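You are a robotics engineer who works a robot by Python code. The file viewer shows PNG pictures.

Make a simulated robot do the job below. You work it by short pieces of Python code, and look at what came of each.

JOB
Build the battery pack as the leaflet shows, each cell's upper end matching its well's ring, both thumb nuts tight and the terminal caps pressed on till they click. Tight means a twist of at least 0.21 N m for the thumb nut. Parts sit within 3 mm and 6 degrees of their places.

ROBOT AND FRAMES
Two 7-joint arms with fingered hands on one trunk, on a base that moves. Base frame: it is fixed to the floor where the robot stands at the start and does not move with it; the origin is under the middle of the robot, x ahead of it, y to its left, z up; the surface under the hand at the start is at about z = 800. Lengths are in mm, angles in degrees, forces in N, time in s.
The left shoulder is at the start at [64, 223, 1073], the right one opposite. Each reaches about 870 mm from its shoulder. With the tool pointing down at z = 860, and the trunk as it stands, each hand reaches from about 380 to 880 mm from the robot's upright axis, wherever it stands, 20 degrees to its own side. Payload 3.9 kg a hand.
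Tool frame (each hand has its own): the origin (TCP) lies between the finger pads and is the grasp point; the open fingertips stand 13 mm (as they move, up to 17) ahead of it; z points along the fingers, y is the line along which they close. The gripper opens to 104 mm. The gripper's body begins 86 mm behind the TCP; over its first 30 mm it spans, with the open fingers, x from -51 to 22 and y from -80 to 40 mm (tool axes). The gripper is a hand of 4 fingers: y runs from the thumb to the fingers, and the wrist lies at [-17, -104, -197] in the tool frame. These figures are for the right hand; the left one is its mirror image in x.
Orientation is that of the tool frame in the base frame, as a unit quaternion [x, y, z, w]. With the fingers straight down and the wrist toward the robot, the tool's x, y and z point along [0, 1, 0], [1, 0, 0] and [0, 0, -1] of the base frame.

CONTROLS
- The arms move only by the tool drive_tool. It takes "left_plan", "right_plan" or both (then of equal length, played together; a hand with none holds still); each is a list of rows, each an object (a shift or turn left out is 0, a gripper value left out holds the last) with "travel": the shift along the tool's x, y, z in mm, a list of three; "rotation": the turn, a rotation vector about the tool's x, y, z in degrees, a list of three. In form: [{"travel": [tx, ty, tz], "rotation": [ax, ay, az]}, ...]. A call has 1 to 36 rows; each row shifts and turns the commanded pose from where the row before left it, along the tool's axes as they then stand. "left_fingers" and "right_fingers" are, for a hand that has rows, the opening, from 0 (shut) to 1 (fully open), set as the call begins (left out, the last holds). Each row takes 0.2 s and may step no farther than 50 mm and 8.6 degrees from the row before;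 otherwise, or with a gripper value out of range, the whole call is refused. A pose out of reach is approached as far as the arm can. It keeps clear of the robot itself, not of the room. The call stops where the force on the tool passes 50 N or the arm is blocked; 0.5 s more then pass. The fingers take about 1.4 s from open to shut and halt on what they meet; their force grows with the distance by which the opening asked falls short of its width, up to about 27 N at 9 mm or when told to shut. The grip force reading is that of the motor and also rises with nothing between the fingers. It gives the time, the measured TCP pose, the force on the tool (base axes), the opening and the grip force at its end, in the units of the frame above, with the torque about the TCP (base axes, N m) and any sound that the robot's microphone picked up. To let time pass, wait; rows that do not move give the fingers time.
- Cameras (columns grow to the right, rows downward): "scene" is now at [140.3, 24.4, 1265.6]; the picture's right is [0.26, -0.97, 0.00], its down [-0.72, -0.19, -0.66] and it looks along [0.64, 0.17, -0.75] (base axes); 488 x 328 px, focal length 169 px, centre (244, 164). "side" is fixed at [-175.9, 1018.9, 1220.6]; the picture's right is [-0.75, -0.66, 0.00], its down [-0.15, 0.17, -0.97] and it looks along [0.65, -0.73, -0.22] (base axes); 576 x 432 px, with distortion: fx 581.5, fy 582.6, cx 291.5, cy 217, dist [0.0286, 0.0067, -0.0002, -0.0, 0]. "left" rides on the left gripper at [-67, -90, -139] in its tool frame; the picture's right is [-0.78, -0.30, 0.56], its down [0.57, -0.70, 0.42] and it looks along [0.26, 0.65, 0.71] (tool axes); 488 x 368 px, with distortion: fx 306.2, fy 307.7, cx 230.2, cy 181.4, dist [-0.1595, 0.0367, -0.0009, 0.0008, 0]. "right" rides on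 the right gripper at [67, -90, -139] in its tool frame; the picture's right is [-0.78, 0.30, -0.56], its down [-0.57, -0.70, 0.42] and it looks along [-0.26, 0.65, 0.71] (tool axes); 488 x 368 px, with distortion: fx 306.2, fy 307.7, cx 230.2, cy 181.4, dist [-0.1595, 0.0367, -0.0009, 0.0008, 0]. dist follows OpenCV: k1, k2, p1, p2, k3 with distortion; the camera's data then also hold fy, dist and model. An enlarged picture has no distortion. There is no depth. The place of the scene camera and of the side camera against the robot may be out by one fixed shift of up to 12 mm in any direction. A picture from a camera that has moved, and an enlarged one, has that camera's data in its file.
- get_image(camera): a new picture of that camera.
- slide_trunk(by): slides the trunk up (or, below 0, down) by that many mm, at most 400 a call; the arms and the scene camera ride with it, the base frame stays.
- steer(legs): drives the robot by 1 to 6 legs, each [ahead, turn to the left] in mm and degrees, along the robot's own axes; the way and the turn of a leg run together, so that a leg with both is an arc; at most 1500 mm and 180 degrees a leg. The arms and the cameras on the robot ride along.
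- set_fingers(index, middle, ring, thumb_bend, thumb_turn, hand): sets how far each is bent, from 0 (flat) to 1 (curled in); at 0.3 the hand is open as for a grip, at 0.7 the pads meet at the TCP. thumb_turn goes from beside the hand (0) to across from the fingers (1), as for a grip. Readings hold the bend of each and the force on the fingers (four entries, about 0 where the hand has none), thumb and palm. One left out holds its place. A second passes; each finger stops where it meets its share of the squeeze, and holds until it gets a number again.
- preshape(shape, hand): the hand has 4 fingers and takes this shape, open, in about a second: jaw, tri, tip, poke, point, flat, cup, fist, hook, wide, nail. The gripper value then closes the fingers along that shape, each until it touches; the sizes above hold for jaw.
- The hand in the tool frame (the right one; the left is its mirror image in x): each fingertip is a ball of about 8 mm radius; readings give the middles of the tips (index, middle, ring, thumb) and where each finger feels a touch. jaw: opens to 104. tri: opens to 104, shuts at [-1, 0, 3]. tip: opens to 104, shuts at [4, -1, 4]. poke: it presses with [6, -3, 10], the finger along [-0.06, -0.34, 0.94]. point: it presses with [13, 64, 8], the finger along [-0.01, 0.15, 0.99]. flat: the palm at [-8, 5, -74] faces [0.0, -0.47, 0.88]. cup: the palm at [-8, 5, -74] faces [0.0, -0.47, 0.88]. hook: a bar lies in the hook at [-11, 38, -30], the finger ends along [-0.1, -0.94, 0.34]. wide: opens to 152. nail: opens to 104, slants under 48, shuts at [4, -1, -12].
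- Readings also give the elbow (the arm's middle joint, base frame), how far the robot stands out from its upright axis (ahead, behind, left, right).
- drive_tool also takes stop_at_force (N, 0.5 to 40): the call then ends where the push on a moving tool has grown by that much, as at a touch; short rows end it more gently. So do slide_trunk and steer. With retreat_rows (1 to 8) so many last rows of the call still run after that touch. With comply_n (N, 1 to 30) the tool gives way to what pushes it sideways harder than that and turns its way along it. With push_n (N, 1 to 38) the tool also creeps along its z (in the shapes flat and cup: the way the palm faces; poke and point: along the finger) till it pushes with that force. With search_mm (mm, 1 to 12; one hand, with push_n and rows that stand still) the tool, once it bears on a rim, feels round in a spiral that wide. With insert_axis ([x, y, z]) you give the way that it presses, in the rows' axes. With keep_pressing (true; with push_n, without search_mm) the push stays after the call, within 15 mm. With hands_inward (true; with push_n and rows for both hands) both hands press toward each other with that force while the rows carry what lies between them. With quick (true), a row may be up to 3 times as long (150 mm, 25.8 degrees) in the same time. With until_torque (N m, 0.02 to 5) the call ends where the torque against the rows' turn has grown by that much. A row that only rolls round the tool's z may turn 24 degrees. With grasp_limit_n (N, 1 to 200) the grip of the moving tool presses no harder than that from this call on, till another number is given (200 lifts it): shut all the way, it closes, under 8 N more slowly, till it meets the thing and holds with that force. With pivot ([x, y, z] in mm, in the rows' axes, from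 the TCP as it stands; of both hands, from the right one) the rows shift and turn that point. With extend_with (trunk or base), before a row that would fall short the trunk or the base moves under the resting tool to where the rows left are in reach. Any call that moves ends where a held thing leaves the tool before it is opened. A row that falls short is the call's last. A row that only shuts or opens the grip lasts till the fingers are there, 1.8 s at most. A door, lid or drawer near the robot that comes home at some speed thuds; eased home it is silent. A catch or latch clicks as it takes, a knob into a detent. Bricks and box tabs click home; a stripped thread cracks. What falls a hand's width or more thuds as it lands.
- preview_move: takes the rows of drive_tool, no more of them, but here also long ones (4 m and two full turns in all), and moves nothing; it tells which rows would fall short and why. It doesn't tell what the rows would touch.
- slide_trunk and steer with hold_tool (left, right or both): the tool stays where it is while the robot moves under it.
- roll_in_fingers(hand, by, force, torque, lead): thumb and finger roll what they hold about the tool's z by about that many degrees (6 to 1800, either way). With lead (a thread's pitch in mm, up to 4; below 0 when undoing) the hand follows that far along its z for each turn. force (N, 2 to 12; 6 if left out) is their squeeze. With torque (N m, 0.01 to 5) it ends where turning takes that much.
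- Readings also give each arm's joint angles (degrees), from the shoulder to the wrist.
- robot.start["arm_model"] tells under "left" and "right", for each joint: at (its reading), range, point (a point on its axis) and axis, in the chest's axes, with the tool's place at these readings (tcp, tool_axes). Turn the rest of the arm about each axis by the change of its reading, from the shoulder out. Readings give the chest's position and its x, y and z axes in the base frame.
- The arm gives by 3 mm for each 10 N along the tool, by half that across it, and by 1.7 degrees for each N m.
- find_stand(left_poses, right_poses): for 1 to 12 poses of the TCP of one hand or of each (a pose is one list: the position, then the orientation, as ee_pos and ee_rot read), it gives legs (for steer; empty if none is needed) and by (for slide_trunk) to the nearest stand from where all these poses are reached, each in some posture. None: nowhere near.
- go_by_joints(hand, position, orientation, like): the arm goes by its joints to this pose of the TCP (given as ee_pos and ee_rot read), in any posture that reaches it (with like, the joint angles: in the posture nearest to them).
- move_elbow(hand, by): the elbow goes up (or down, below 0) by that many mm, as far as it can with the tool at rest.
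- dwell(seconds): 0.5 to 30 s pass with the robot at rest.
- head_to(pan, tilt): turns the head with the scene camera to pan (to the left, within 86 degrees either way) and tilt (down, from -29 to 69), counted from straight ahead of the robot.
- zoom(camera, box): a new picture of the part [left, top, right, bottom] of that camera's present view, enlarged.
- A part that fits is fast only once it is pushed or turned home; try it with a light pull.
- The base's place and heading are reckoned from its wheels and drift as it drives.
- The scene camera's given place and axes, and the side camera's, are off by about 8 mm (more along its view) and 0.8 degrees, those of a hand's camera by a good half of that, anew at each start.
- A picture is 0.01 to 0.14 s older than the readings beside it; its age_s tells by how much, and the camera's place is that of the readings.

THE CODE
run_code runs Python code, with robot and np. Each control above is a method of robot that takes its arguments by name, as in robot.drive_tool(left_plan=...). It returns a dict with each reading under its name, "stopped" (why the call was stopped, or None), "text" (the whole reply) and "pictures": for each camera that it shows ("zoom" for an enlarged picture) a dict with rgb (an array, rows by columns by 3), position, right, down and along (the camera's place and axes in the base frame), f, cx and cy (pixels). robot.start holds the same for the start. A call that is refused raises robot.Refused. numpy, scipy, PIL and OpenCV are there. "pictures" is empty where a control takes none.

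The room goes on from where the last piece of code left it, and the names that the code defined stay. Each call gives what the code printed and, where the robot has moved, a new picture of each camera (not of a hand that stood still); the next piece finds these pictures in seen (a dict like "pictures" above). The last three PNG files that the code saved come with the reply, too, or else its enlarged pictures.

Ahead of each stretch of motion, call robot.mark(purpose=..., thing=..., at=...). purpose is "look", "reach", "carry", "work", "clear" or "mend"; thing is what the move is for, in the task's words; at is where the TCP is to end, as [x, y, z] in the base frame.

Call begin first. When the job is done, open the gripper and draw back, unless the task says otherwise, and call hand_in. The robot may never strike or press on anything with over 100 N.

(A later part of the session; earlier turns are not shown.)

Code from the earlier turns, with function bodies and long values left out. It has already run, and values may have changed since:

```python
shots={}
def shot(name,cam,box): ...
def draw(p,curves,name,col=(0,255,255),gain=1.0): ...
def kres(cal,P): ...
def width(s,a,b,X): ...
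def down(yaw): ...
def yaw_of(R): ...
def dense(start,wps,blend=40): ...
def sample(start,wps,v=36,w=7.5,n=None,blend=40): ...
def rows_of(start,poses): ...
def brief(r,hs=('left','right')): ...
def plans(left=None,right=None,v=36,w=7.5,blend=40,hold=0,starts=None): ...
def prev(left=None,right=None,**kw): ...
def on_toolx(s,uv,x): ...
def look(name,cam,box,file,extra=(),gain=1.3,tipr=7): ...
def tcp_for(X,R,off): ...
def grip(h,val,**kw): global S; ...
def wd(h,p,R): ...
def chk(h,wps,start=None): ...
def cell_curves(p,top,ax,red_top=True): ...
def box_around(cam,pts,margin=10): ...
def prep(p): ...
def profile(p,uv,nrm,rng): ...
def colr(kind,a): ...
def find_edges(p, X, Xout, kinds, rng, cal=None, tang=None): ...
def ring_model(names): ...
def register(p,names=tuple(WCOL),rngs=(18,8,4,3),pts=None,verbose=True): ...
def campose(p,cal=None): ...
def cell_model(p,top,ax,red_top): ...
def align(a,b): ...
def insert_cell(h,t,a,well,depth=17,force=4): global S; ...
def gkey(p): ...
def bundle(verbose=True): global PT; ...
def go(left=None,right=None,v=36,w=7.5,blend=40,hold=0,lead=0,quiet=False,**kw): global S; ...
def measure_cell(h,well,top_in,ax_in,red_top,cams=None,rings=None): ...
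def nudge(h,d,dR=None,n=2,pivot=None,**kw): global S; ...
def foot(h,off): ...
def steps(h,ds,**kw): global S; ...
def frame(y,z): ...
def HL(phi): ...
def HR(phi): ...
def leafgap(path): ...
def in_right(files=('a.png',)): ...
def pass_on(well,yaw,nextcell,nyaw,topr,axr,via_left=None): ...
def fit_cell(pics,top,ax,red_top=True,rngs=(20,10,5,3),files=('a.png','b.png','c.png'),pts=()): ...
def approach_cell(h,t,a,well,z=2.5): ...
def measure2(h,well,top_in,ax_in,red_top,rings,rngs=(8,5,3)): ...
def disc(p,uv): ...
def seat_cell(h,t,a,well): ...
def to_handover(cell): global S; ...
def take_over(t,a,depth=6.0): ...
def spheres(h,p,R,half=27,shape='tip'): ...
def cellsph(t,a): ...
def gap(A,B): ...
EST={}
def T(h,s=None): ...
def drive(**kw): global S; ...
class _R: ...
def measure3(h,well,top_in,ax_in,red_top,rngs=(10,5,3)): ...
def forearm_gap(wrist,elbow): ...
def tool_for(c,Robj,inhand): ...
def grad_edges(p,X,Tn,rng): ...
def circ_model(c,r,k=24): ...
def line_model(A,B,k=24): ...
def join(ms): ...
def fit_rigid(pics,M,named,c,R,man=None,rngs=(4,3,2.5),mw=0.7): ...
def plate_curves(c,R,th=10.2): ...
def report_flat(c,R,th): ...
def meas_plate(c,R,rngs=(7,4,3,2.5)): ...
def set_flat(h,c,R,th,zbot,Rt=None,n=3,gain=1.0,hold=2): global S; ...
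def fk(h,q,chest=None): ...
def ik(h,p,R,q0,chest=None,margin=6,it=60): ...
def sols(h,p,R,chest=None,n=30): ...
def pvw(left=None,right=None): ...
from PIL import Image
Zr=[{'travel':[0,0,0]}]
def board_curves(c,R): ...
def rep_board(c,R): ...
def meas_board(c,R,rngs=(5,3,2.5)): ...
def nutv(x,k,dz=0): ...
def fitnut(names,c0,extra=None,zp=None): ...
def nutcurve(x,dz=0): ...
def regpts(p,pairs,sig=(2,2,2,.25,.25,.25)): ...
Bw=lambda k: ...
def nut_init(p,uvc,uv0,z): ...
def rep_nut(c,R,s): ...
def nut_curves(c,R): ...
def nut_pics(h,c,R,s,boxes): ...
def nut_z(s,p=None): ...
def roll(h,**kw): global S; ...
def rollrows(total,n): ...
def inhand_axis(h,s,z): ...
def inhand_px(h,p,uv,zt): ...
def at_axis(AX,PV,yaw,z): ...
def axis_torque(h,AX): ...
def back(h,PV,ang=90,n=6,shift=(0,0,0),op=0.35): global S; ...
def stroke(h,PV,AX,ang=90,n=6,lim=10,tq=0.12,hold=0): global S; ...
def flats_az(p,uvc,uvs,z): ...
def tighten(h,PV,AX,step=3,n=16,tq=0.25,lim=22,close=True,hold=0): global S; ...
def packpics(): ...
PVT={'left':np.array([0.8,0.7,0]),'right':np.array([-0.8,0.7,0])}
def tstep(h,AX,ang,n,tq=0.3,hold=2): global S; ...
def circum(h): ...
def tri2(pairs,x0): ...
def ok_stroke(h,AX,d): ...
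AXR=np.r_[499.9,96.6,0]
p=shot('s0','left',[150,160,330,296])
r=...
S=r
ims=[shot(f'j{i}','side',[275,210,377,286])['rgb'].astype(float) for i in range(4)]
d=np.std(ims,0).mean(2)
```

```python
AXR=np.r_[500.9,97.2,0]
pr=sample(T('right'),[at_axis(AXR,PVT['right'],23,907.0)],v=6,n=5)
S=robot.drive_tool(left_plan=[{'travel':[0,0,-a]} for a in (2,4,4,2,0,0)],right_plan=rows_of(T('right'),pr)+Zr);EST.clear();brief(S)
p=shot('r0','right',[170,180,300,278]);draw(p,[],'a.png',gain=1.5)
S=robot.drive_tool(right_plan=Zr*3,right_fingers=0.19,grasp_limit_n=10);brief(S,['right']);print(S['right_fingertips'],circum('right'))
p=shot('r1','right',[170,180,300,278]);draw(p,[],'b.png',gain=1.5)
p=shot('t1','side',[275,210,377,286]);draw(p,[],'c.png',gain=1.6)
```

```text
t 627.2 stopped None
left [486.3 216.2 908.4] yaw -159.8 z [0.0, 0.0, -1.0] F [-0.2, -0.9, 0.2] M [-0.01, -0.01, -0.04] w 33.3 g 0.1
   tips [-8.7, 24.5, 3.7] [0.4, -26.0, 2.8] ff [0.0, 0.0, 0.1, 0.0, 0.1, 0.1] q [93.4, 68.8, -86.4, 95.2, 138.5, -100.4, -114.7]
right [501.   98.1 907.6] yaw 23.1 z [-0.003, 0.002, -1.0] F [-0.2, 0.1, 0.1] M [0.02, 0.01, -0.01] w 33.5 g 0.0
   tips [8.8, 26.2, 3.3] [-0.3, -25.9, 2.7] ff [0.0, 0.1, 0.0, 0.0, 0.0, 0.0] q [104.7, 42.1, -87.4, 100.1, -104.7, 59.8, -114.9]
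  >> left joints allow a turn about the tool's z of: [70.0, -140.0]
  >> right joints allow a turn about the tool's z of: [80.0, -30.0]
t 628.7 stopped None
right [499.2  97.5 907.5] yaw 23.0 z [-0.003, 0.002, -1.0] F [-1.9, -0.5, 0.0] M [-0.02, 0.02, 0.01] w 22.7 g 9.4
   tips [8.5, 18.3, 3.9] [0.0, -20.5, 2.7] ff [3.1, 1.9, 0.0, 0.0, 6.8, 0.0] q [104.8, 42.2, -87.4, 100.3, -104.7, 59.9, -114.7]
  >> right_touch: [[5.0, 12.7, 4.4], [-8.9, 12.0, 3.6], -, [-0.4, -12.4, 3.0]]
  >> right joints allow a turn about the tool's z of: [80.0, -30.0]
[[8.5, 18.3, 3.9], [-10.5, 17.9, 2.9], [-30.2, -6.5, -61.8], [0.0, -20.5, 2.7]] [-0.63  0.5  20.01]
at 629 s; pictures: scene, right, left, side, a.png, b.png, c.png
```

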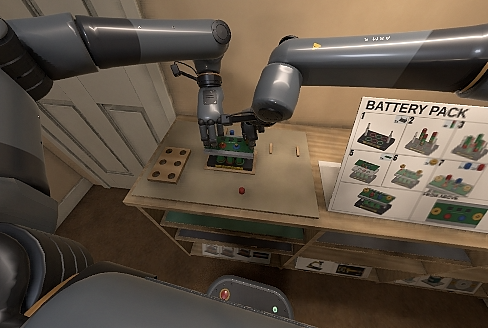

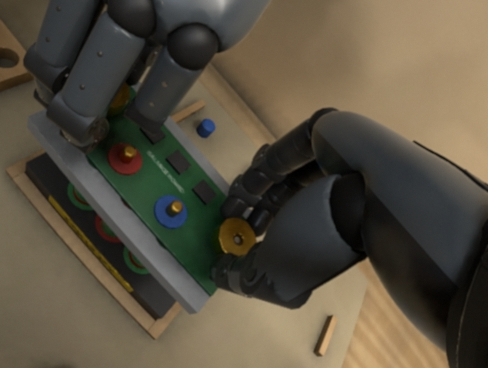

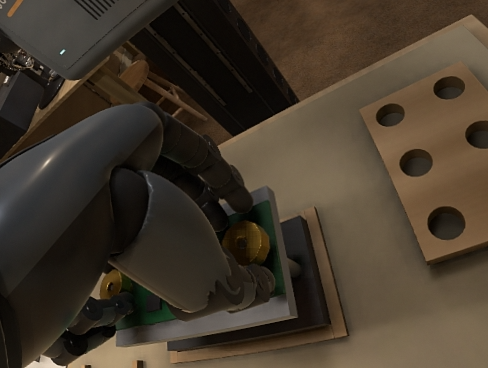

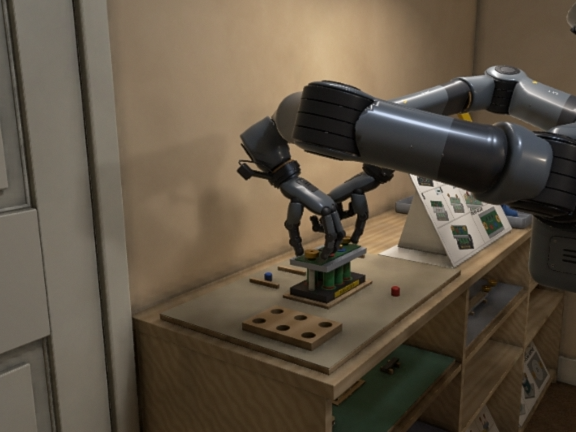

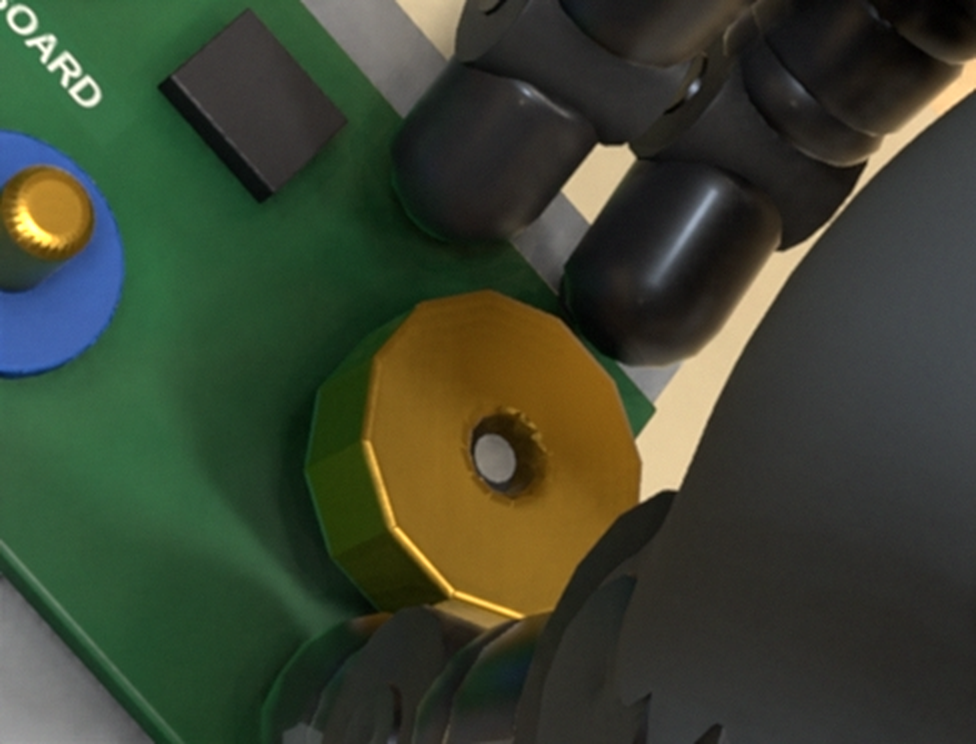

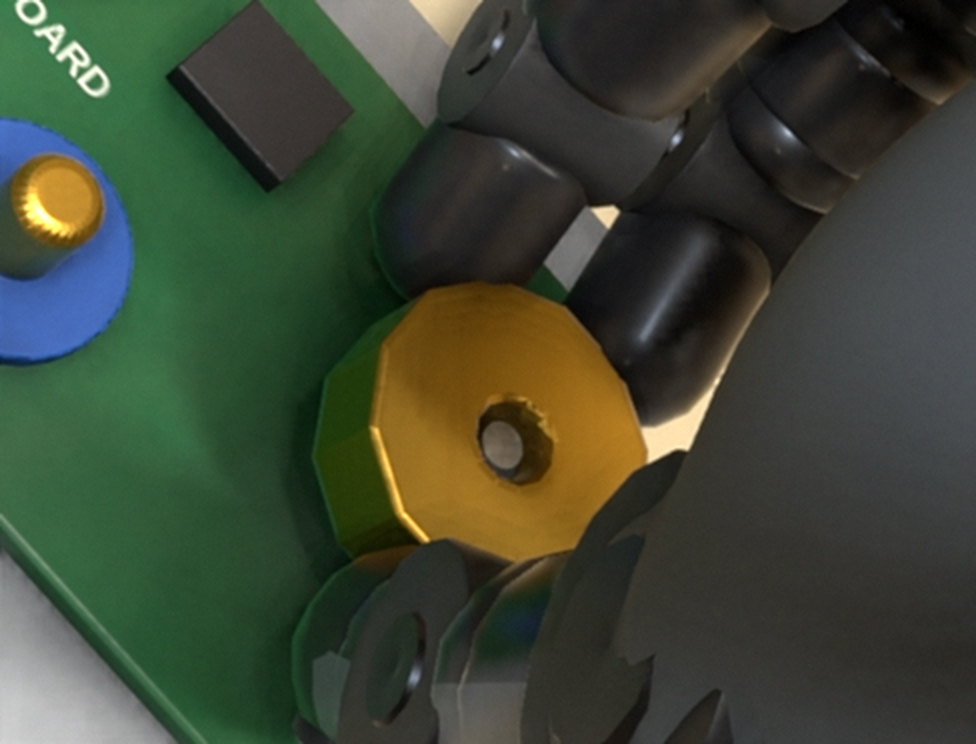

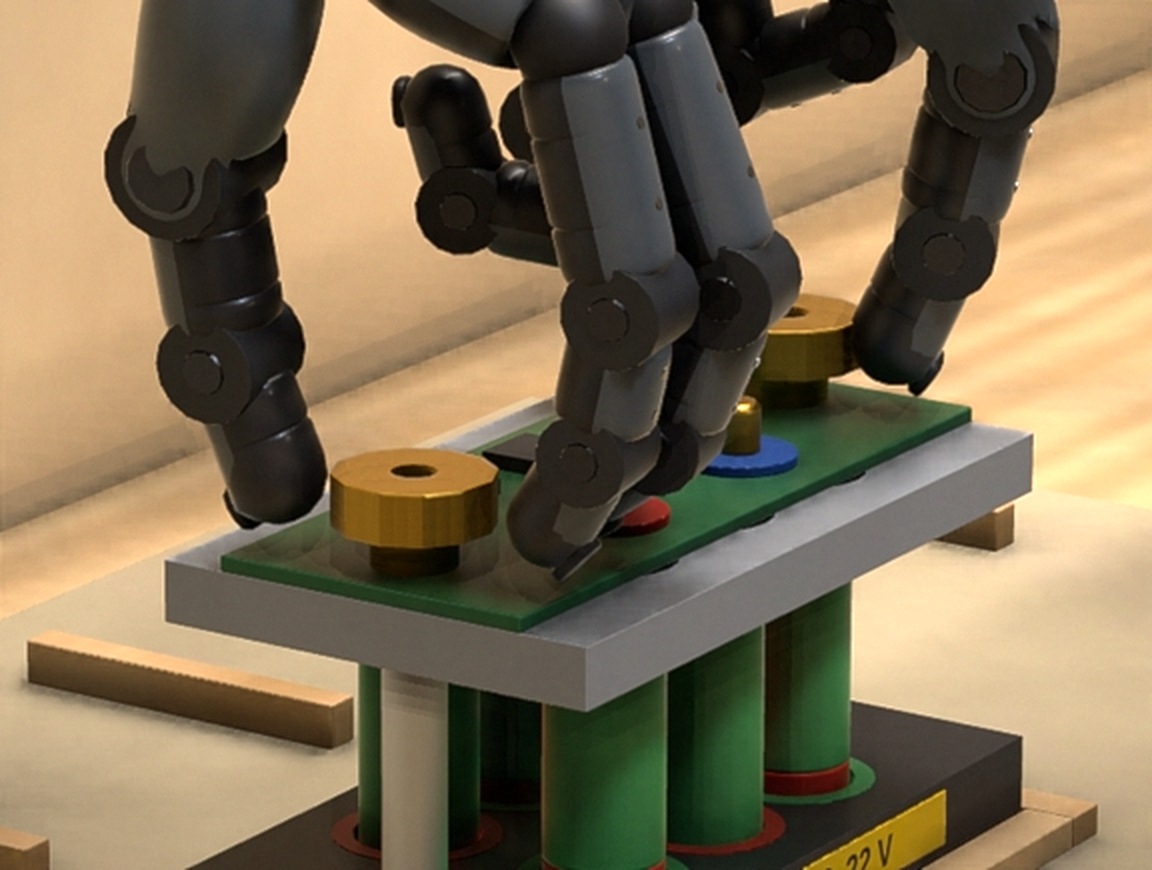

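```python
print('right flats',flats_az(shots['r0'],(507,455),[(374,358),(366,442),(393,527),(452,593),(417,304),(491,291),(557,319),(612,381),(641,463)],907.4))
AXL=np.r_[489.1,216.6,0]
robot.mark(purpose='work',thing='battery pack (hold it by the left nut)',at=[489.,217.5,907.])
steps('left',[[1.2,0.6,-0.6],[1.0,0.5,-0.6],[0,0,0]])
S=robot.drive_tool(left_plan=Zr*4,left_fingers=0.12,grasp_limit_n=14);brief(S);print(S['left_fingertips'],circum('left'),S['right_fingertips'])
p=shot('s0','left',[180,180,330,293]);draw(p,[],'a.png',gain=1.5)
p=shot('t1','side',[275,210,377,286]);draw(p,[],'c.png',gain=1.6)
```

```text
right flats (np.float64(5.907554566650532), np.float64(0.9805380559013515))
t 629.8 stopped None
left [489.3 218.1 907.7] yaw -159.8 z [0.0, 0.0, -1.0] F [-0.1, 0.3, 0.9] M [0.0, -0.02, 0.0] w 33.3 g 0.0
   tips [-8.7, 24.5, 3.7] [0.4, -26.0, 2.8] ff [0.1, 0.0, 0.1, 0.0, 0.1, 0.1] q [93.2, 68.7, -86.4, 94.6, 138.3, -100.6, -115.1]
  >> right_touch: [[4.7, 13.2, 3.8], [-9.1, 12.0, 2.9], -, [-1.0, -12.8, 2.2]]
  >> left joints allow a turn about the tool's z of: [70.0, -140.0]
t 631.6 stopped None
left [489.2 218.  907.7] yaw -159.8 z [0.0, 0.0, -1.0] F [-1.0, 0.3, 0.5] M [-0.01, 0.02, 0.02] w 18.4 g 10.0
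   tips [-8.5, 17.1, 4.1] [-0.6, -19.4, 3.1] ff [5.2, 5.0, 0.0, 0.0, 9.1, 0.0] q [93.2, 68.7, -86.4, 94.6, 138.3, -100.6, -115.1]
right [499.4  97.5 907.6] yaw 23.0 z [-0.003, 0.002, -1.0] F [-1.2, 0.4, -0.4] M [-0.02, 0.01, -0.03] w 22.3 g 7.1
   tips [8.5, 18.3, 3.9] [0.0, -20.5, 2.7] ff [2.9, 2.0, 0.0, 0.0, 6.0, 0.1] q [104.8, 42.2, -87.4, 100.3, -104.7, 59.8, -114.7]
  >> left_touch: [[-7.0, 12.4, 4.2], [8.5, 13.4, 4.2], -, [1.0, -13.3, 2.6]]
  >> right_touch: [[5.4, 12.6, 3.3], [-9.1, 12.2, 2.5], -, [-1.4, -12.9, 2.6]]
  >> left joints allow a turn about the tool's z of: [70.0, -140.0]
[[-8.5, 17.1, 4.1], [10.2, 16.2, 3.5], [30.0, -6.1, -62.3], [-0.6, -19.4, 3.1]] [ 0.07  0.38 18.79] [[8.5, 18.3, 3.9], [-10.5, 17.9, 2.9], [-30.6, -3.9, -64.0], [0.0, -20.5, 2.7]]
at 632 s; pictures: scene, left, side, a.png, c.png
```

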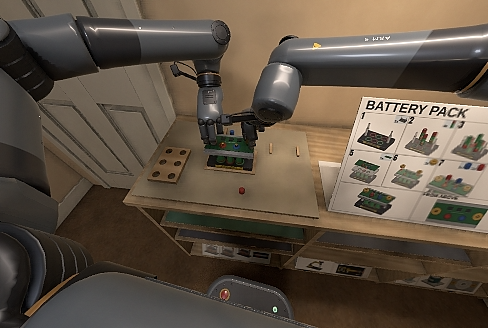

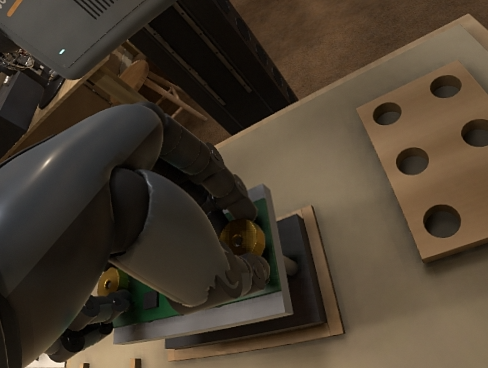

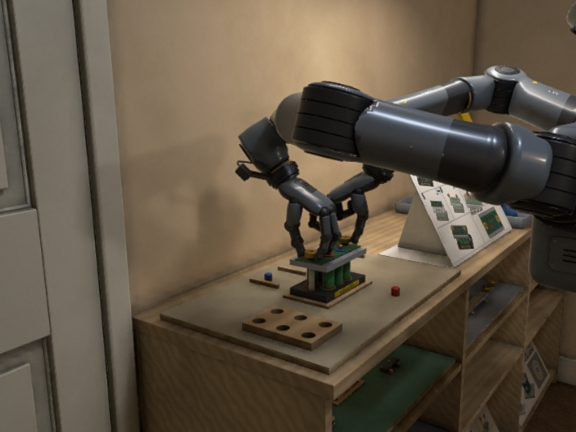

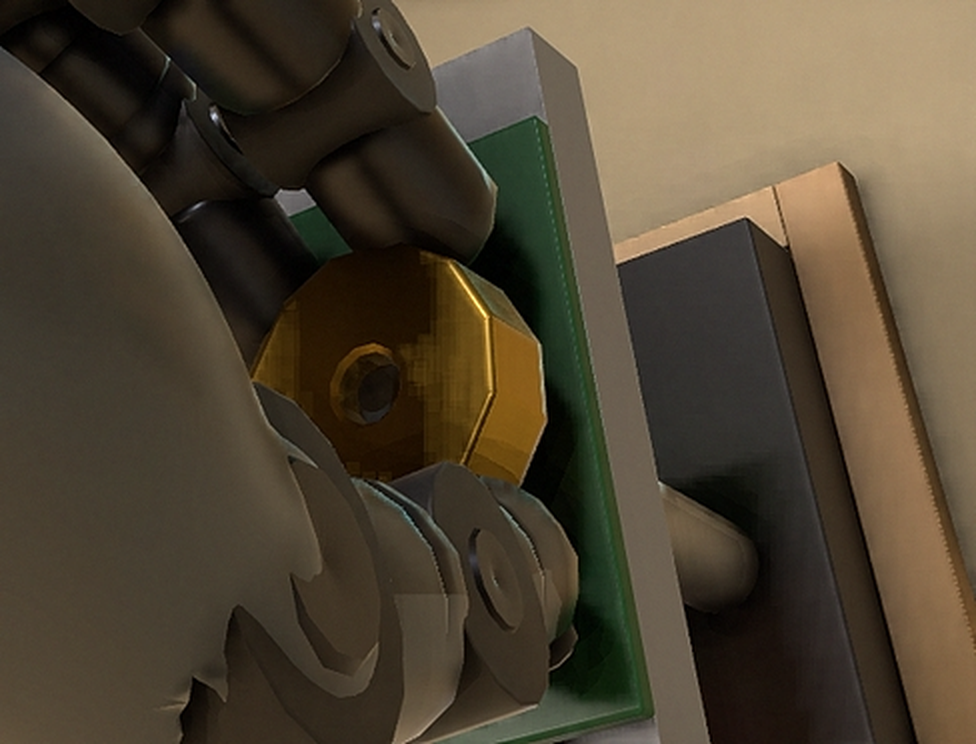

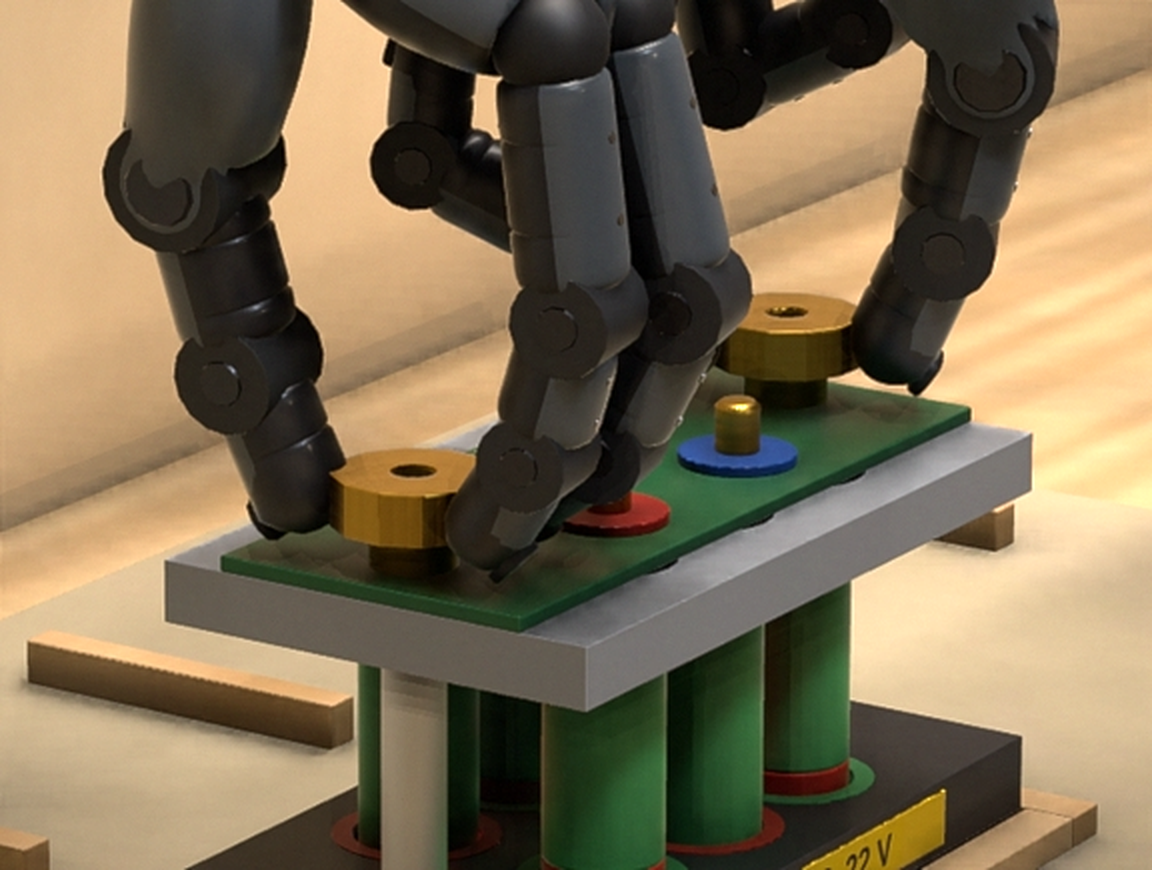

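```python
robot.mark(purpose='work',thing='right thumb nut',at=[500.,97.,907.])
PVT['right']=np.array([-0.7,0.3,0])
def sane(h): return S[h+'_gripper_width']>13 and sum(S[h+'_finger forces'])>0.8*S[h+'_gripper_force'] and np.hypot(*S[h+'_force'][:2])<7 and abs(S[h+'_force'][2])<7
S=robot.drive_tool(right_plan=[{'travel':[0,0,0.5]}]+Zr*4,right_fingers=0.0,grasp_limit_n=27);brief(S,['right']);print(S['right_fingertips'],S['left_force'])
good=sane('right')
if good:
    tstep('right',AXR,8,4,tq=0.26);good=sane('right')
    for i in range(14):
        if not good or axis_torque('right',AXR)>=0.275 or S['stopped'] or abs(S['right_fingertips'][3][0])>4.5: break
        m0=axis_torque('right',AXR)
        tstep('right',AXR,5 if m0<0.1 else 3 if m0<0.2 else 1.8,2,tq=0.2 if m0<0.1 else 0.14);good=sane('right')
        if axis_torque('right',AXR)<m0-0.07: break
if not good:
    grip('right',0.33)
p=shot('r1','right',[170,180,300,278]);draw(p,[],'b.png',gain=1.5)
p=shot('t2','side',[275,210,377,286]);draw(p,[],'c.png',gain=1.6)
```

```text
t 632.8 stopped None
right [499.7  98.  906.8] yaw 23.1 z [-0.003, 0.002, -1.0] F [-2.3, 2.0, 0.0] M [0.01, 0.02, -0.03] w 19.0 g 26.7
   tips [8.0, 16.0, 2.5] [-0.5, -18.1, 2.6] ff [11.7, 12.3, 0.0, 0.1, 23.3, 0.0] q [104.8, 42.1, -87.4, 100.3, -104.7, 59.8, -114.7]
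  >> left_touch: [[-6.1, 12.2, 4.1], [7.5, 13.6, 3.2], -, [1.0, -13.7, 3.6]]
  >> right_touch: [[4.9, 13.3, 3.1], [-9.9, 13.1, 2.4], -, [-0.6, -12.9, 3.1]]
  >> right joints allow a turn about the tool's z of: [80.0, -30.0]
[[8.0, 16.0, 2.5], [-10.8, 16.9, 2.4], [-30.6, -3.9, -64.0], [-0.5, -18.1, 2.6]] [0.4, -1.0, -0.1]
t 634.2 None yaw 15.4 Mz 0.086 F [-1.9, 5.0, 0.5] M [0.0, 0.0, 0.09] g 27.6 w 18.4 ff [14.5, 13.4, 0.0, 0.1, 22.9, 0.0]
    tips [[8.0, 16.0, 2.5], [-11.6, 18.5, 2.8], [-0.7, -18.4, 2.8]] touch [[5.0, 12.8, 2.8], [-9.3, 13.4, 2.7], None, [-1.4, -12.9, 3.4]] | other F [0.0, -2.0, 0.1] M [-0.01, 0.03, 0.08] w 18.3
   >> left_mean force: [-0.62, -1.79, 0.3]
   >> right_mean force: [-1.27, 4.86, 0.41]
t 635.1 None yaw 10.2 Mz 0.058 F [-1.3, 3.5, 0.3] M [0.01, -0.04, 0.06] g 26.8 w 18.2 ff [13.8, 14.2, 0.0, 0.0, 23.2, 0.0]
    tips [[7.7, 16.4, 4.9], [-11.6, 18.5, 2.8], [-0.7, -18.4, 2.8]] touch [[5.0, 12.5, 4.0], [-9.1, 13.7, 2.9], None, [-1.9, -13.1, 2.9]] | other F [-1.2, -0.5, 0.5] M [-0.04, 0.01, 0.06] w 18.2
   >> left_mean force: [-0.7, -1.21, -0.28]
   >> right_mean force: [-1.14, 2.47, 0.39]
t 636.0 None yaw 5.4 Mz 0.06 F [-1.3, 1.3, 0.1] M [0.02, -0.02, 0.06] g 26.7 w 18.2 ff [14.5, 12.4, 0.0, 0.1, 24.5, 0.0]
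    tips [[7.9, 17.2, 4.4], [-11.6, 18.5, 2.8], [-0.4, -18.2, 1.4]] touch [[6.5, 12.2, 4.3], [-8.1, 13.7, 3.0], None, [-1.8, -11.6, 1.9]] | other F [0.2, -0.9, 1.0] M [0.0, 0.0, 0.06] w 18.2
   >> left_mean force: [-0.43, -0.62, -0.24]
   >> right_mean force: [-1.26, 1.38, -0.31]
t 636.9 None yaw 0.2 Mz 0.099 F [-1.2, 2.6, 0.1] M [0.04, -0.02, 0.1] g 27.2 w 18.5 ff [14.9, 11.6, 0.1, 0.1, 24.6, 0.1]
    tips [[7.9, 17.2, 4.4], [-11.2, 17.3, 3.1], [-0.4, -18.2, 1.4]] touch [[6.7, 12.7, 3.3], [-7.7, 13.2, 2.4], None, [-0.5, -12.7, 2.5]] | other F [-0.5, -1.2, 0.0] M [-0.04, 0.02, 0.09] w 18.2
   >> left_mean force: [-0.29, -1.27, 0.01]
   >> right_mean force: [-1.36, 2.18, 0.16]
t 638.0 None yaw -4.5 Mz 0.088 F [-1.4, 2.7, -0.9] M [0.05, 0.03, 0.09] g 26.9 w 18.5 ff [14.8, 11.7, 0.0, 0.0, 23.8, 0.0]
    tips [[7.9, 17.2, 4.4], [-11.2, 17.0, 2.0], [0.1, -18.9, 2.7]] touch [[6.9, 13.2, 4.0], [-8.8, 13.6, 2.4], None, [-0.3, -11.7, 1.8]] | other F [-0.9, -0.3, 0.1] M [-0.01, 0.04, 0.04] w 18.2
   >> left_mean force: [-0.95, -0.87, -0.01]
   >> right_mean force: [-1.27, 1.66, 0.07]
t 638.9 None yaw -9.8 Mz 0.127 F [-0.4, 3.5, -0.1] M [0.02, 0.03, 0.13] g 27.3 w 18.2 ff [14.0, 12.2, 0.0, 0.0, 24.1, 0.0]
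    tips [[7.9, 17.2, 4.4], [-11.2, 17.0, 2.0], [0.1, -17.4, 1.5]] touch [[6.0, 12.6, 4.2], [-8.3, 13.0, 2.0], None, [-1.4, -12.1, 1.9]] | other F [-0.7, -1.9, 0.6] M [0.02, 0.02, 0.05] w 18.5
   >> left_mean force: [-0.58, -1.4, -0.18]
   >> right_mean force: [-0.67, 1.76, -0.18]
t 639.9 None yaw -12.6 Mz 0.218 F [-1.0, 3.1, 0.1] M [0.01, 0.02, 0.22] g 26.5 w 18.2 ff [14.3, 11.4, 0.0, 0.0, 23.8, 0.0]
    tips [[7.9, 17.2, 4.4], [-11.2, 17.0, 2.0], [-0.3, -17.8, 3.1]] touch [[6.0, 13.5, 3.7], [-8.1, 11.3, 1.6], None, [-0.8, -11.4, 3.2]] | other F [-0.9, -2.4, -0.7] M [0.02, 0.02, 0.01] w 18.3
   >> left_mean force: [-1.19, -2.0, 0.11]
   >> right_mean force: [-1.13, 3.36, 0.1]
t 640.8 None yaw -14.5 Mz 0.159 F [-1.4, 3.1, 0.2] M [0.01, 0.02, 0.16] g 27.0 w 18.2 ff [14.0, 12.4, 0.0, 0.0, 23.9, 0.0]
    tips [[7.9, 17.2, 4.4], [-11.2, 17.0, 2.0], [-0.2, -18.2, 1.4]] touch [[5.4, 12.9, 4.7], [-7.8, 12.9, 1.9], None, [-1.5, -11.5, 2.8]] | other F [-1.0, -1.3, -0.7] M [0.03, 0.01, 0.09] w 18.2
   >> left_mean force: [-0.78, -1.64, 0.16]
   >> right_mean force: [-0.75, 2.11, -0.09]
t 641.7 None yaw -17.2 Mz 0.156 F [-0.1, 3.6, -0.1] M [0.05, -0.02, 0.16] g 26.8 w 18.4 ff [14.8, 10.7, 0.0, 0.0, 24.1, 0.0]
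    tips [[7.9, 17.2, 4.4], [-10.8, 15.6, 1.2], [-0.1, -17.8, 3.0]] touch [[6.2, 12.9, 3.7], [-7.3, 12.0, 1.6], None, [-0.4, -12.2, 3.1]] | other F [-1.0, -2.9, -0.1] M [0.0, -0.01, 0.04] w 18.2
   >> left_mean force: [-0.89, -2.49, 0.1]
   >> right_mean force: [-0.32, 4.47, -0.26]
t 642.6 None yaw -20.2 Mz 0.137 F [-0.3, 3.4, 0.1] M [0.03, -0.05, 0.14] g 27.1 w 18.4 ff [14.6, 11.4, 0.1, 0.0, 23.9, 0.0]
    tips [[7.9, 17.2, 4.4], [-10.8, 15.6, 1.2], [-0.1, -17.8, 3.0]] touch [[6.2, 13.2, 4.5], [-9.6, 11.3, 1.7], None, [-1.5, -12.1, 2.6]] | other F [-0.5, -1.2, 0.3] M [-0.01, 0.02, 0.03] w 18.2
   >> left_mean force: [-1.02, -1.89, 0.23]
   >> right_mean force: [-0.35, 3.41, -0.38]
t 643.5 None yaw -23.4 Mz 0.158 F [-0.8, 3.6, -0.3] M [0.02, 0.01, 0.16] g 27.2 w 18.3 ff [14.5, 11.0, 0.0, 0.1, 24.0, 0.1]
    tips [[7.9, 17.2, 4.4], [-10.8, 15.6, 1.2], [-2.4, -17.5, 3.3]] touch [[5.8, 13.5, 5.0], [-9.3, 11.9, 1.7], None, [-1.5, -11.8, 3.6]] | other F [-0.9, -3.4, 0.2] M [0.01, 0.02, 0.04] w 18.2
   >> left_mean force: [-0.94, -1.94, -0.24]
   >> right_mean force: [-0.82, 3.83, 0.23]
t 644.4 None yaw -26.4 Mz 0.187 F [-0.9, 3.6, -1.0] M [0.03, 0.0, 0.19] g 27.4 w 18.1 ff [15.2, 10.9, 0.1, 0.0, 24.1, 0.1]
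    tips [[7.9, 17.2, 4.4], [-10.8, 15.6, 1.2], [-0.5, -18.9, 2.1]] touch [[5.6, 12.8, 3.6], [-8.9, 12.6, 2.5], None, [-0.1, -11.6, 1.7]] | other F [-0.9, -2.2, 0.3] M [-0.01, 0.0, 0.05] w 18.2
   >> left_mean force: [-0.98, -1.96, 0.01]
   >> right_mean force: [-0.27, 3.12, 0.16]
t 645.3 None yaw -29.3 Mz 0.237 F [-0.9, 3.8, 0.6] M [0.04, -0.03, 0.24] g 26.6 w 18.1 ff [15.8, 10.9, 0.0, 0.0, 24.9, 0.0]
    tips [[7.9, 17.2, 4.4], [-10.8, 15.6, 1.2], [-0.5, -18.9, 2.1]] touch [[6.3, 13.3, 4.1], [-9.4, 11.5, 2.1], None, [-0.2, -12.3, 1.9]] | other F [-1.7, -2.3, -0.3] M [0.0, -0.04, 0.03] w 18.2
   >> left_mean force: [-0.88, -1.97, -0.28]
   >> right_mean force: [-0.7, 3.75, -0.39]
t 646.2 None yaw -31.1 Mz 0.218 F [0.1, 1.6, -0.3] M [-0.01, -0.04, 0.22] g 27.1 w 18.1 ff [15.3, 12.2, 0.0, 0.1, 24.6, 0.1]
    tips [[7.9, 17.2, 4.4], [-10.8, 15.6, 1.2], [-0.5, -18.9, 2.1]] touch [[6.3, 13.2, 4.0], [-9.7, 12.0, 1.7], None, [-0.1, -12.3, 2.0]] | other F [-1.2, -1.2, -0.8] M [-0.01, 0.03, 0.05] w 18.2
   >> left_mean force: [-0.65, -1.82, 0.31]
   >> right_mean force: [0.1, 1.48, 0.03]
t 647.1 None yaw -32.6 Mz 0.207 F [-0.1, 2.7, 0.5] M [0.02, 0.01, 0.21] g 26.7 w 18.1 ff [15.5, 11.6, 0.0, 0.1, 25.1, 0.0]
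    tips [[7.9, 17.2, 4.4], [-10.8, 15.6, 1.2], [-0.5, -18.9, 2.1]] touch [[6.1, 12.7, 3.8], [-8.7, 11.8, 1.2], None, [-0.5, -11.9, 1.8]] | other F [-0.2, -1.8, 0.4] M [0.01, 0.06, 0.07] w 18.2
   >> left_mean force: [-0.65, -2.46, -0.09]
   >> right_mean force: [-0.81, 3.03, 0.03]
at 647 s; pictures: scene, right, side, b.png, c.png
```

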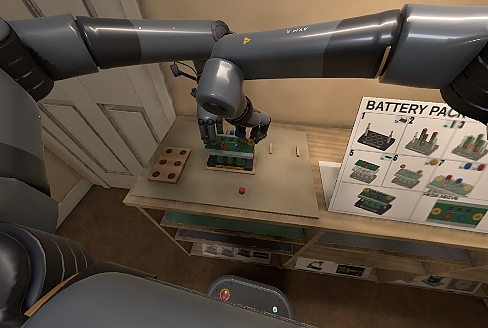

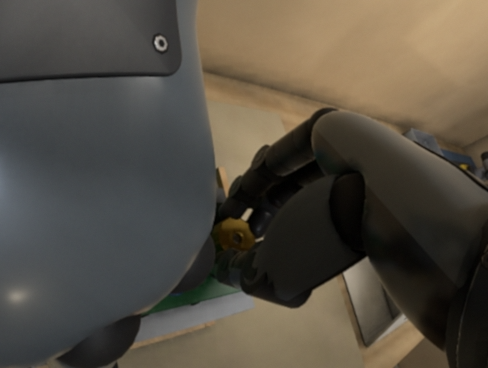

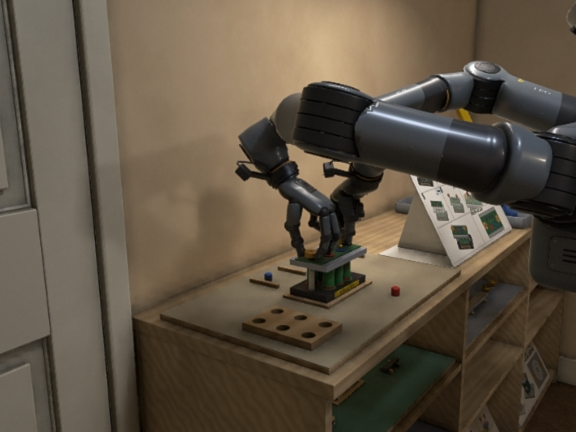

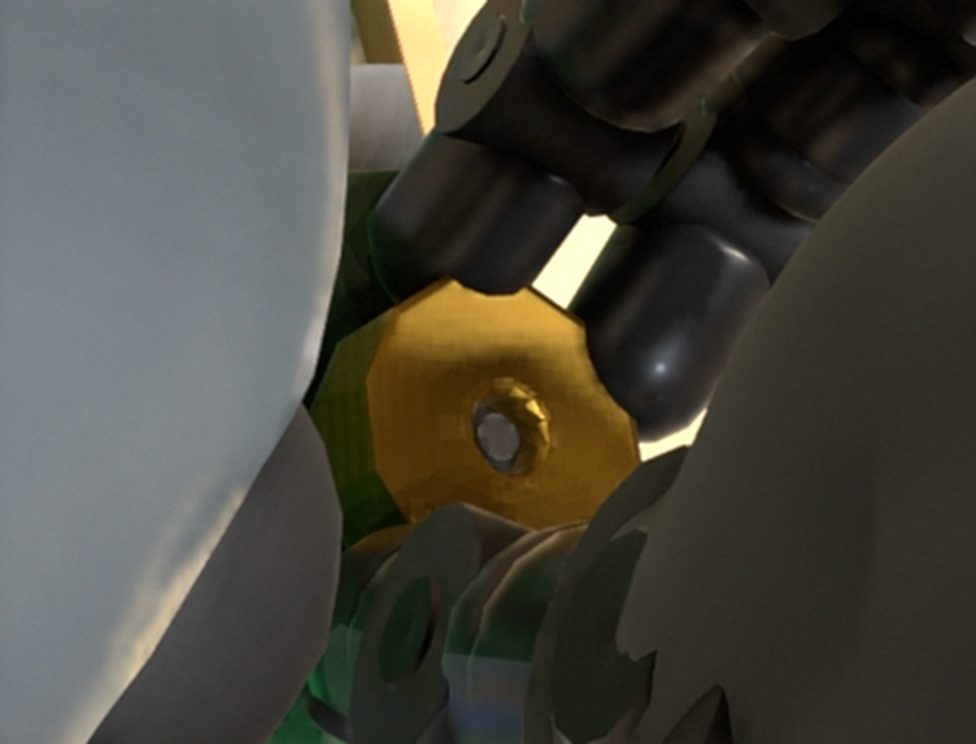

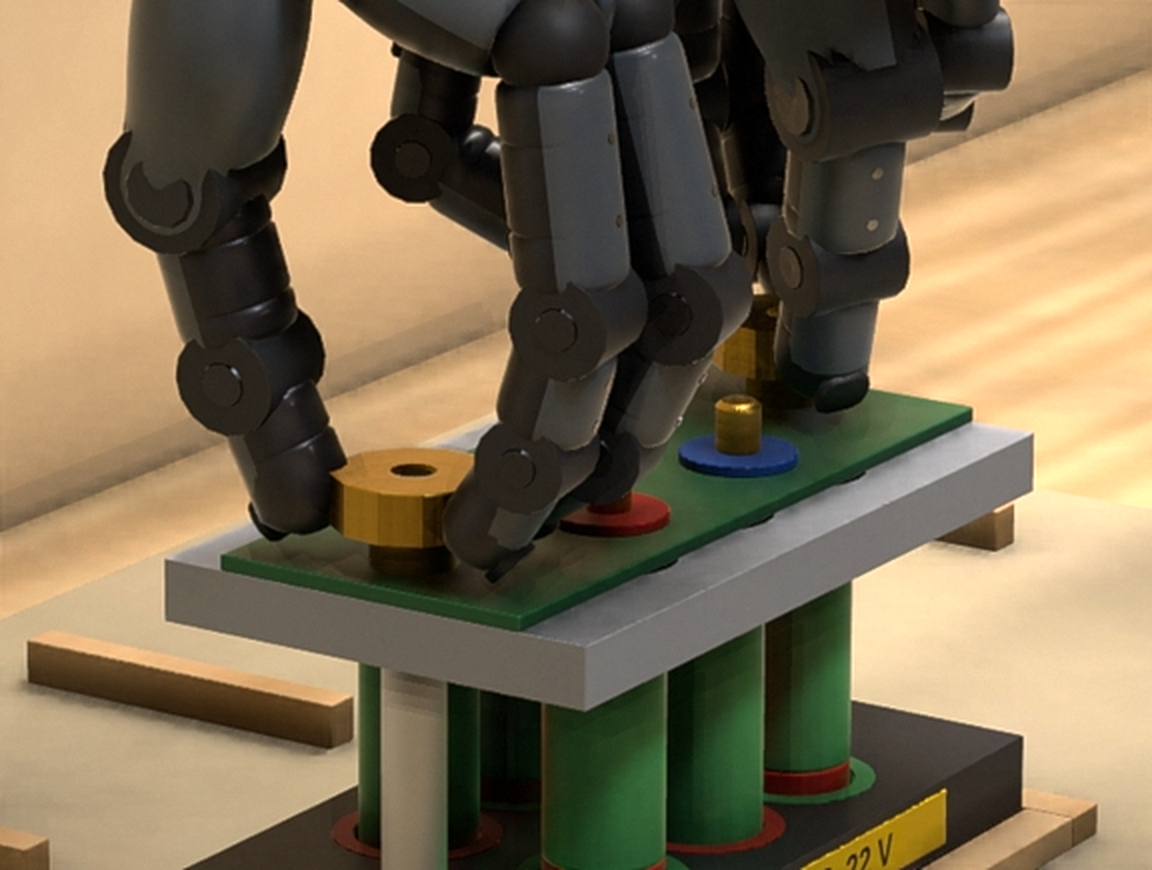

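```python
print(flats_az(shots['r1'],(511,426),[(367,375),(378,470),(394,308),(452,279),(585,322),(636,430)],907.4))
y0=yaw_of(T('right')[1])
S=robot.drive_tool(right_plan=Zr+rollrows(-(32-y0),7),right_fingers=0.31,pivot=[float(x) for x in PVT['right']]);brief(S)
p=shot('r0','right',[170,180,300,278]);draw(p,[],'a.png',gain=1.5)
p=shot('t2','side',[275,210,377,286]);draw(p,[],'c.png',gain=1.6)
```

```text
(np.float64(28.534241845760576), np.float64(0.6492072711756897))
t 649.9 stopped None
left [489.4 217.8 907.4] yaw -159.6 z [0.0, -0.003, -1.0] F [-0.8, -0.5, -0.7] M [-0.01, 0.0, 0.06] w 19.1 g 13.8
   tips [-8.5, 17.1, 4.1] [0.0, -19.2, 2.9] ff [8.4, 7.4, 0.0, 0.0, 13.3, 0.1] q [93.2, 68.7, -86.4, 94.7, 138.3, -100.5, -115.0]
right [500.1  97.6 908.8] yaw 31.6 z [-0.001, -0.002, -1.0] F [-0.4, 0.8, 0.7] M [-0.01, 0.01, 0.0] w 32.5 g 0.2
   tips [8.6, 24.4, 3.1] [-0.1, -24.7, 3.0] ff [0.1, 0.0, 0.0, 0.1, 0.0, 0.0] q [102.4, 44.3, -86.2, 100.4, -102.5, 55.7, -125.7]
  >> left_touch: [[-6.9, 12.4, 3.6], [8.0, 12.2, 3.9], -, [1.3, -13.5, 2.4]]
  >> right joints allow a turn about the tool's z of: [90.0, -20.0]
at 650 s; pictures: scene, right, side, a.png, c.png
```

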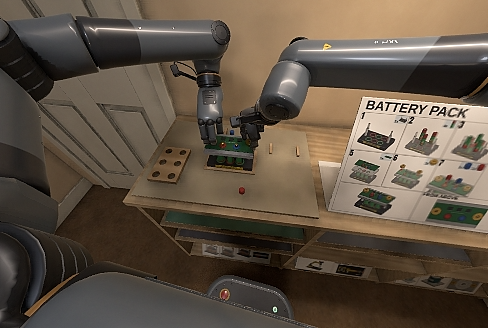

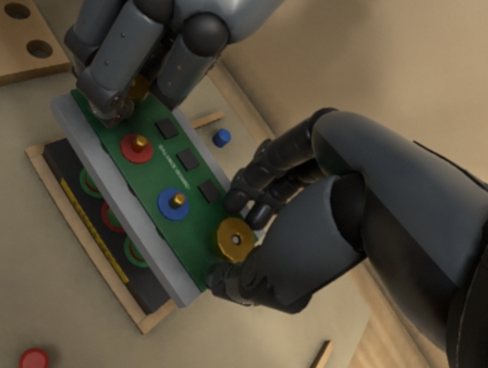

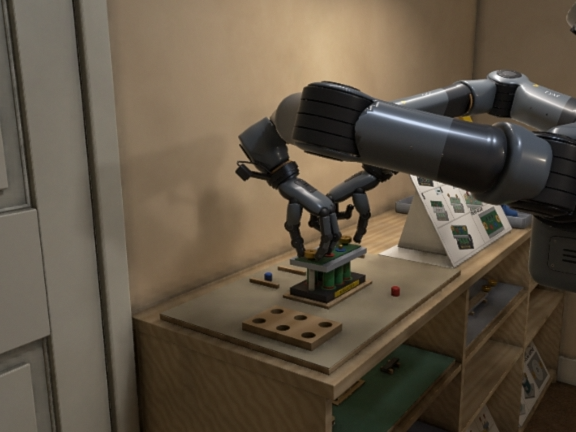

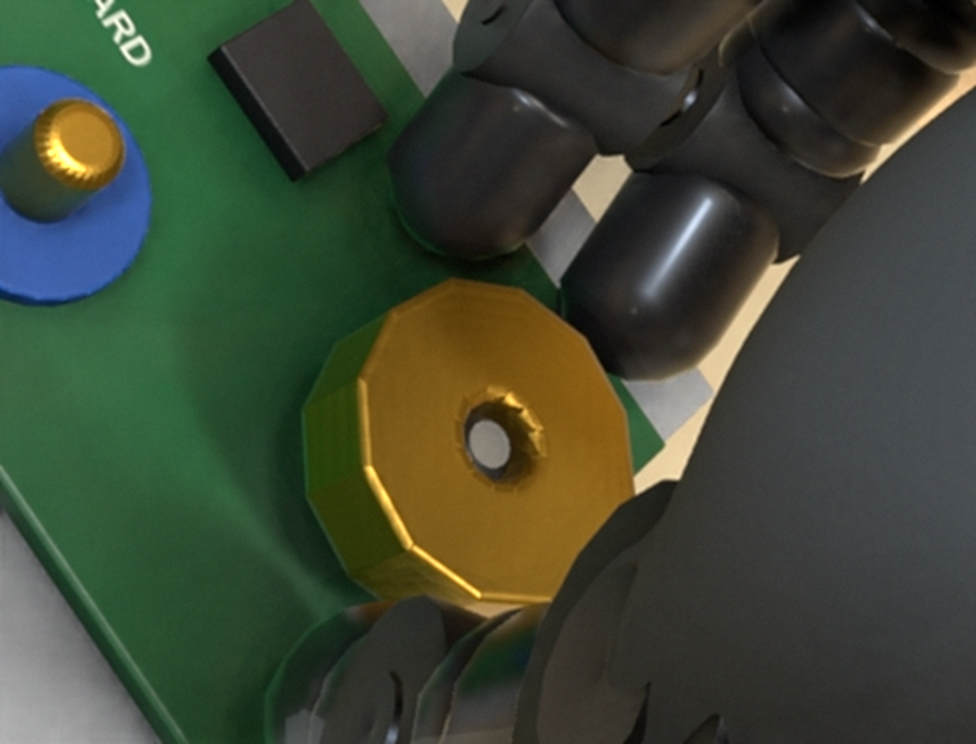

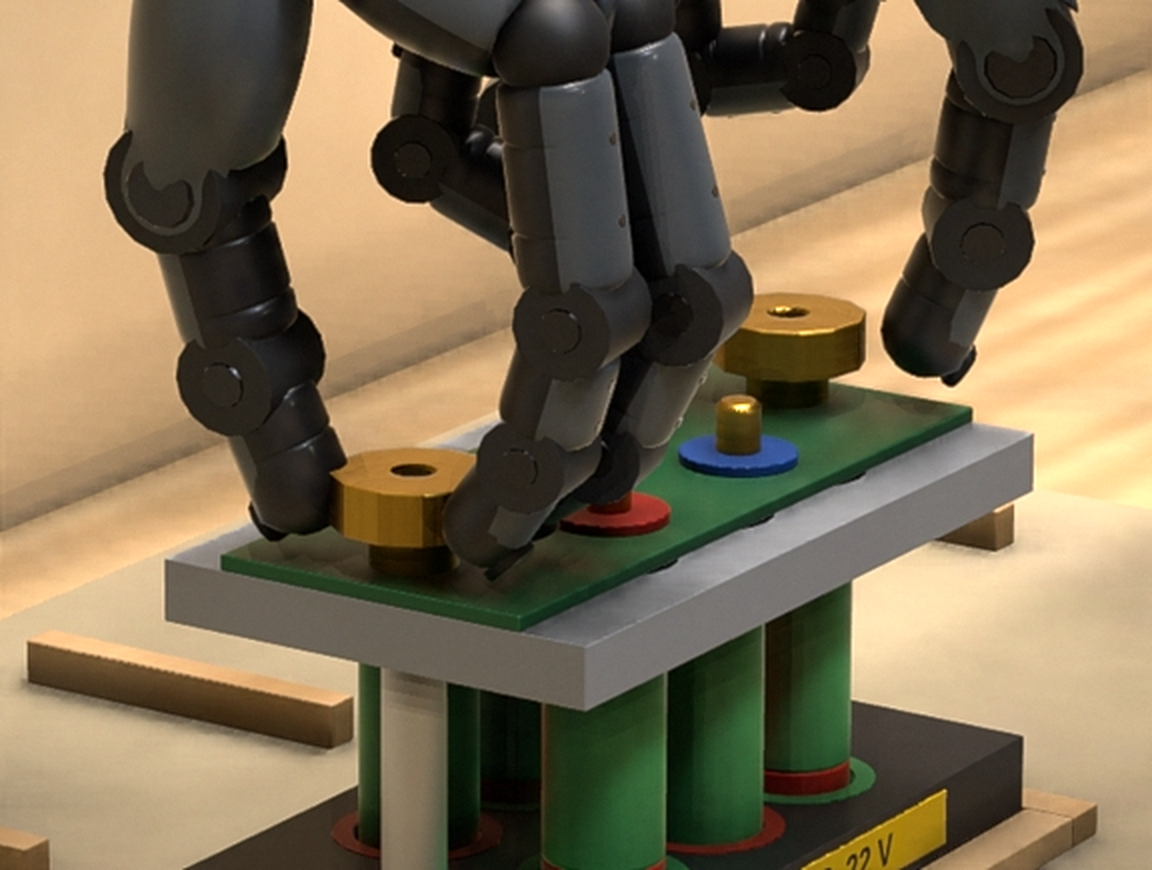

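```python
print(flats_az(shots['r0'],(502,438),[(453,279),(522,291),(584,334),(625,408),(633,492),(545,600),(477,596),(410,545),(369,466),(362,378),(390,312)],907.4))
S=robot.drive_tool(right_plan=[{'travel':[0.3,0,1.0]}]+Zr*6,right_fingers=0.0,grasp_limit_n=27);brief(S,['right']);print(S['right_fingertips'],S['left_force'])
good=sane('right');hist=[]
if good:
    tstep('right',AXR,12,6,tq=0.33);good=sane('right');hist.append(axis_torque('right',AXR))
    for i in range(8):
        if not good or (len(hist)>1 and np.mean(hist[-2:])>=0.275) or hist[-1]>0.33 or S['stopped'] or abs(S['right_fingertips'][3][0])>4.5 or yaw_of(T('right')[1])<-10: break
        tstep('right',AXR,4,2,tq=0.16);good=sane('right');hist.append(axis_torque('right',AXR))
        if hist[-1]<hist[-2]-0.09: break
if not good: grip('right',0.33)
print(np.round(hist,3))
p=shot('r1','right',[170,180,300,278]);draw(p,[],'b.png',gain=1.5)
p=shot('t3','side',[275,210,377,286]);draw(p,[],'c.png',gain=1.6)
```

```text
(np.float64(27.858590616622763), np.float64(0.9655012512646648))
t 651.6 stopped None
right [499.3  96.9 906.6] yaw 31.3 z [-0.001, -0.002, -1.0] F [-0.3, -0.3, 0.3] M [0.04, -0.02, -0.02] w 17.8 g 27.1
   tips [8.2, 17.6, 4.0] [-0.1, -18.4, 1.7] ff [13.0, 13.2, 0.0, 0.1, 24.9, 0.0] q [102.3, 44.2, -86.3, 100.6, -102.9, 55.7, -125.1]
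  >> left_touch: [[-7.1, 12.6, 3.5], [7.8, 13.2, 4.0], -, [1.1, -13.1, 2.7]]
  >> right_touch: [[5.9, 12.2, 2.9], [-7.9, 12.7, 3.2], -, [-0.3, -12.1, 2.1]]
  >> right joints allow a turn about the tool's z of: [90.0, -20.0]
[[8.2, 17.6, 4.0], [-10.5, 17.2, 3.0], [-29.9, -6.4, -62.1], [-0.1, -18.4, 1.7]] [-2.3, -0.1, 0.2]
t 653.8 None yaw 20.1 Mz 0.232 F [-1.3, 0.6, 0.2] M [0.01, 0.01, 0.23] g 27.3 w 17.2 ff [15.5, 11.8, 0.0, 0.0, 26.2, 0.0]
    tips [[8.0, 15.7, 4.0], [-10.9, 16.3, 4.1], [-1.9, -18.0, 1.4]] touch [[4.7, 12.0, 3.7], [-8.9, 12.3, 4.1], None, [-1.1, -13.8, 2.2]] | other F [0.3, -1.3, -0.8] M [-0.02, 0.0, 0.06] w 19.1
   >> left_mean force: [-0.3, -1.44, 0.1]
   >> right_mean force: [-2.51, 1.61, 0.06]
t 654.7 None yaw 16.1 Mz 0.326 F [-0.6, 4.1, 0.0] M [0.02, -0.03, 0.33] g 27.0 w 17.2 ff [17.6, 11.7, 0.1, 0.1, 25.4, 0.0]
    tips [[8.0, 15.7, 4.0], [-10.9, 16.3, 4.1], [-0.7, -18.0, 2.8]] touch [[6.3, 12.8, 4.7], [-9.2, 11.2, 3.5], None, [-0.3, -12.3, 2.4]] | other F [-1.5, -1.4, 0.1] M [0.01, -0.01, 0.05] w 19.1
   >> left_mean force: [-0.87, -1.96, 0.05]
   >> right_mean force: [-0.64, 2.94, -0.02]
[0.23 0.33]
at 655 s; pictures: scene, right, side, b.png, c.png
```

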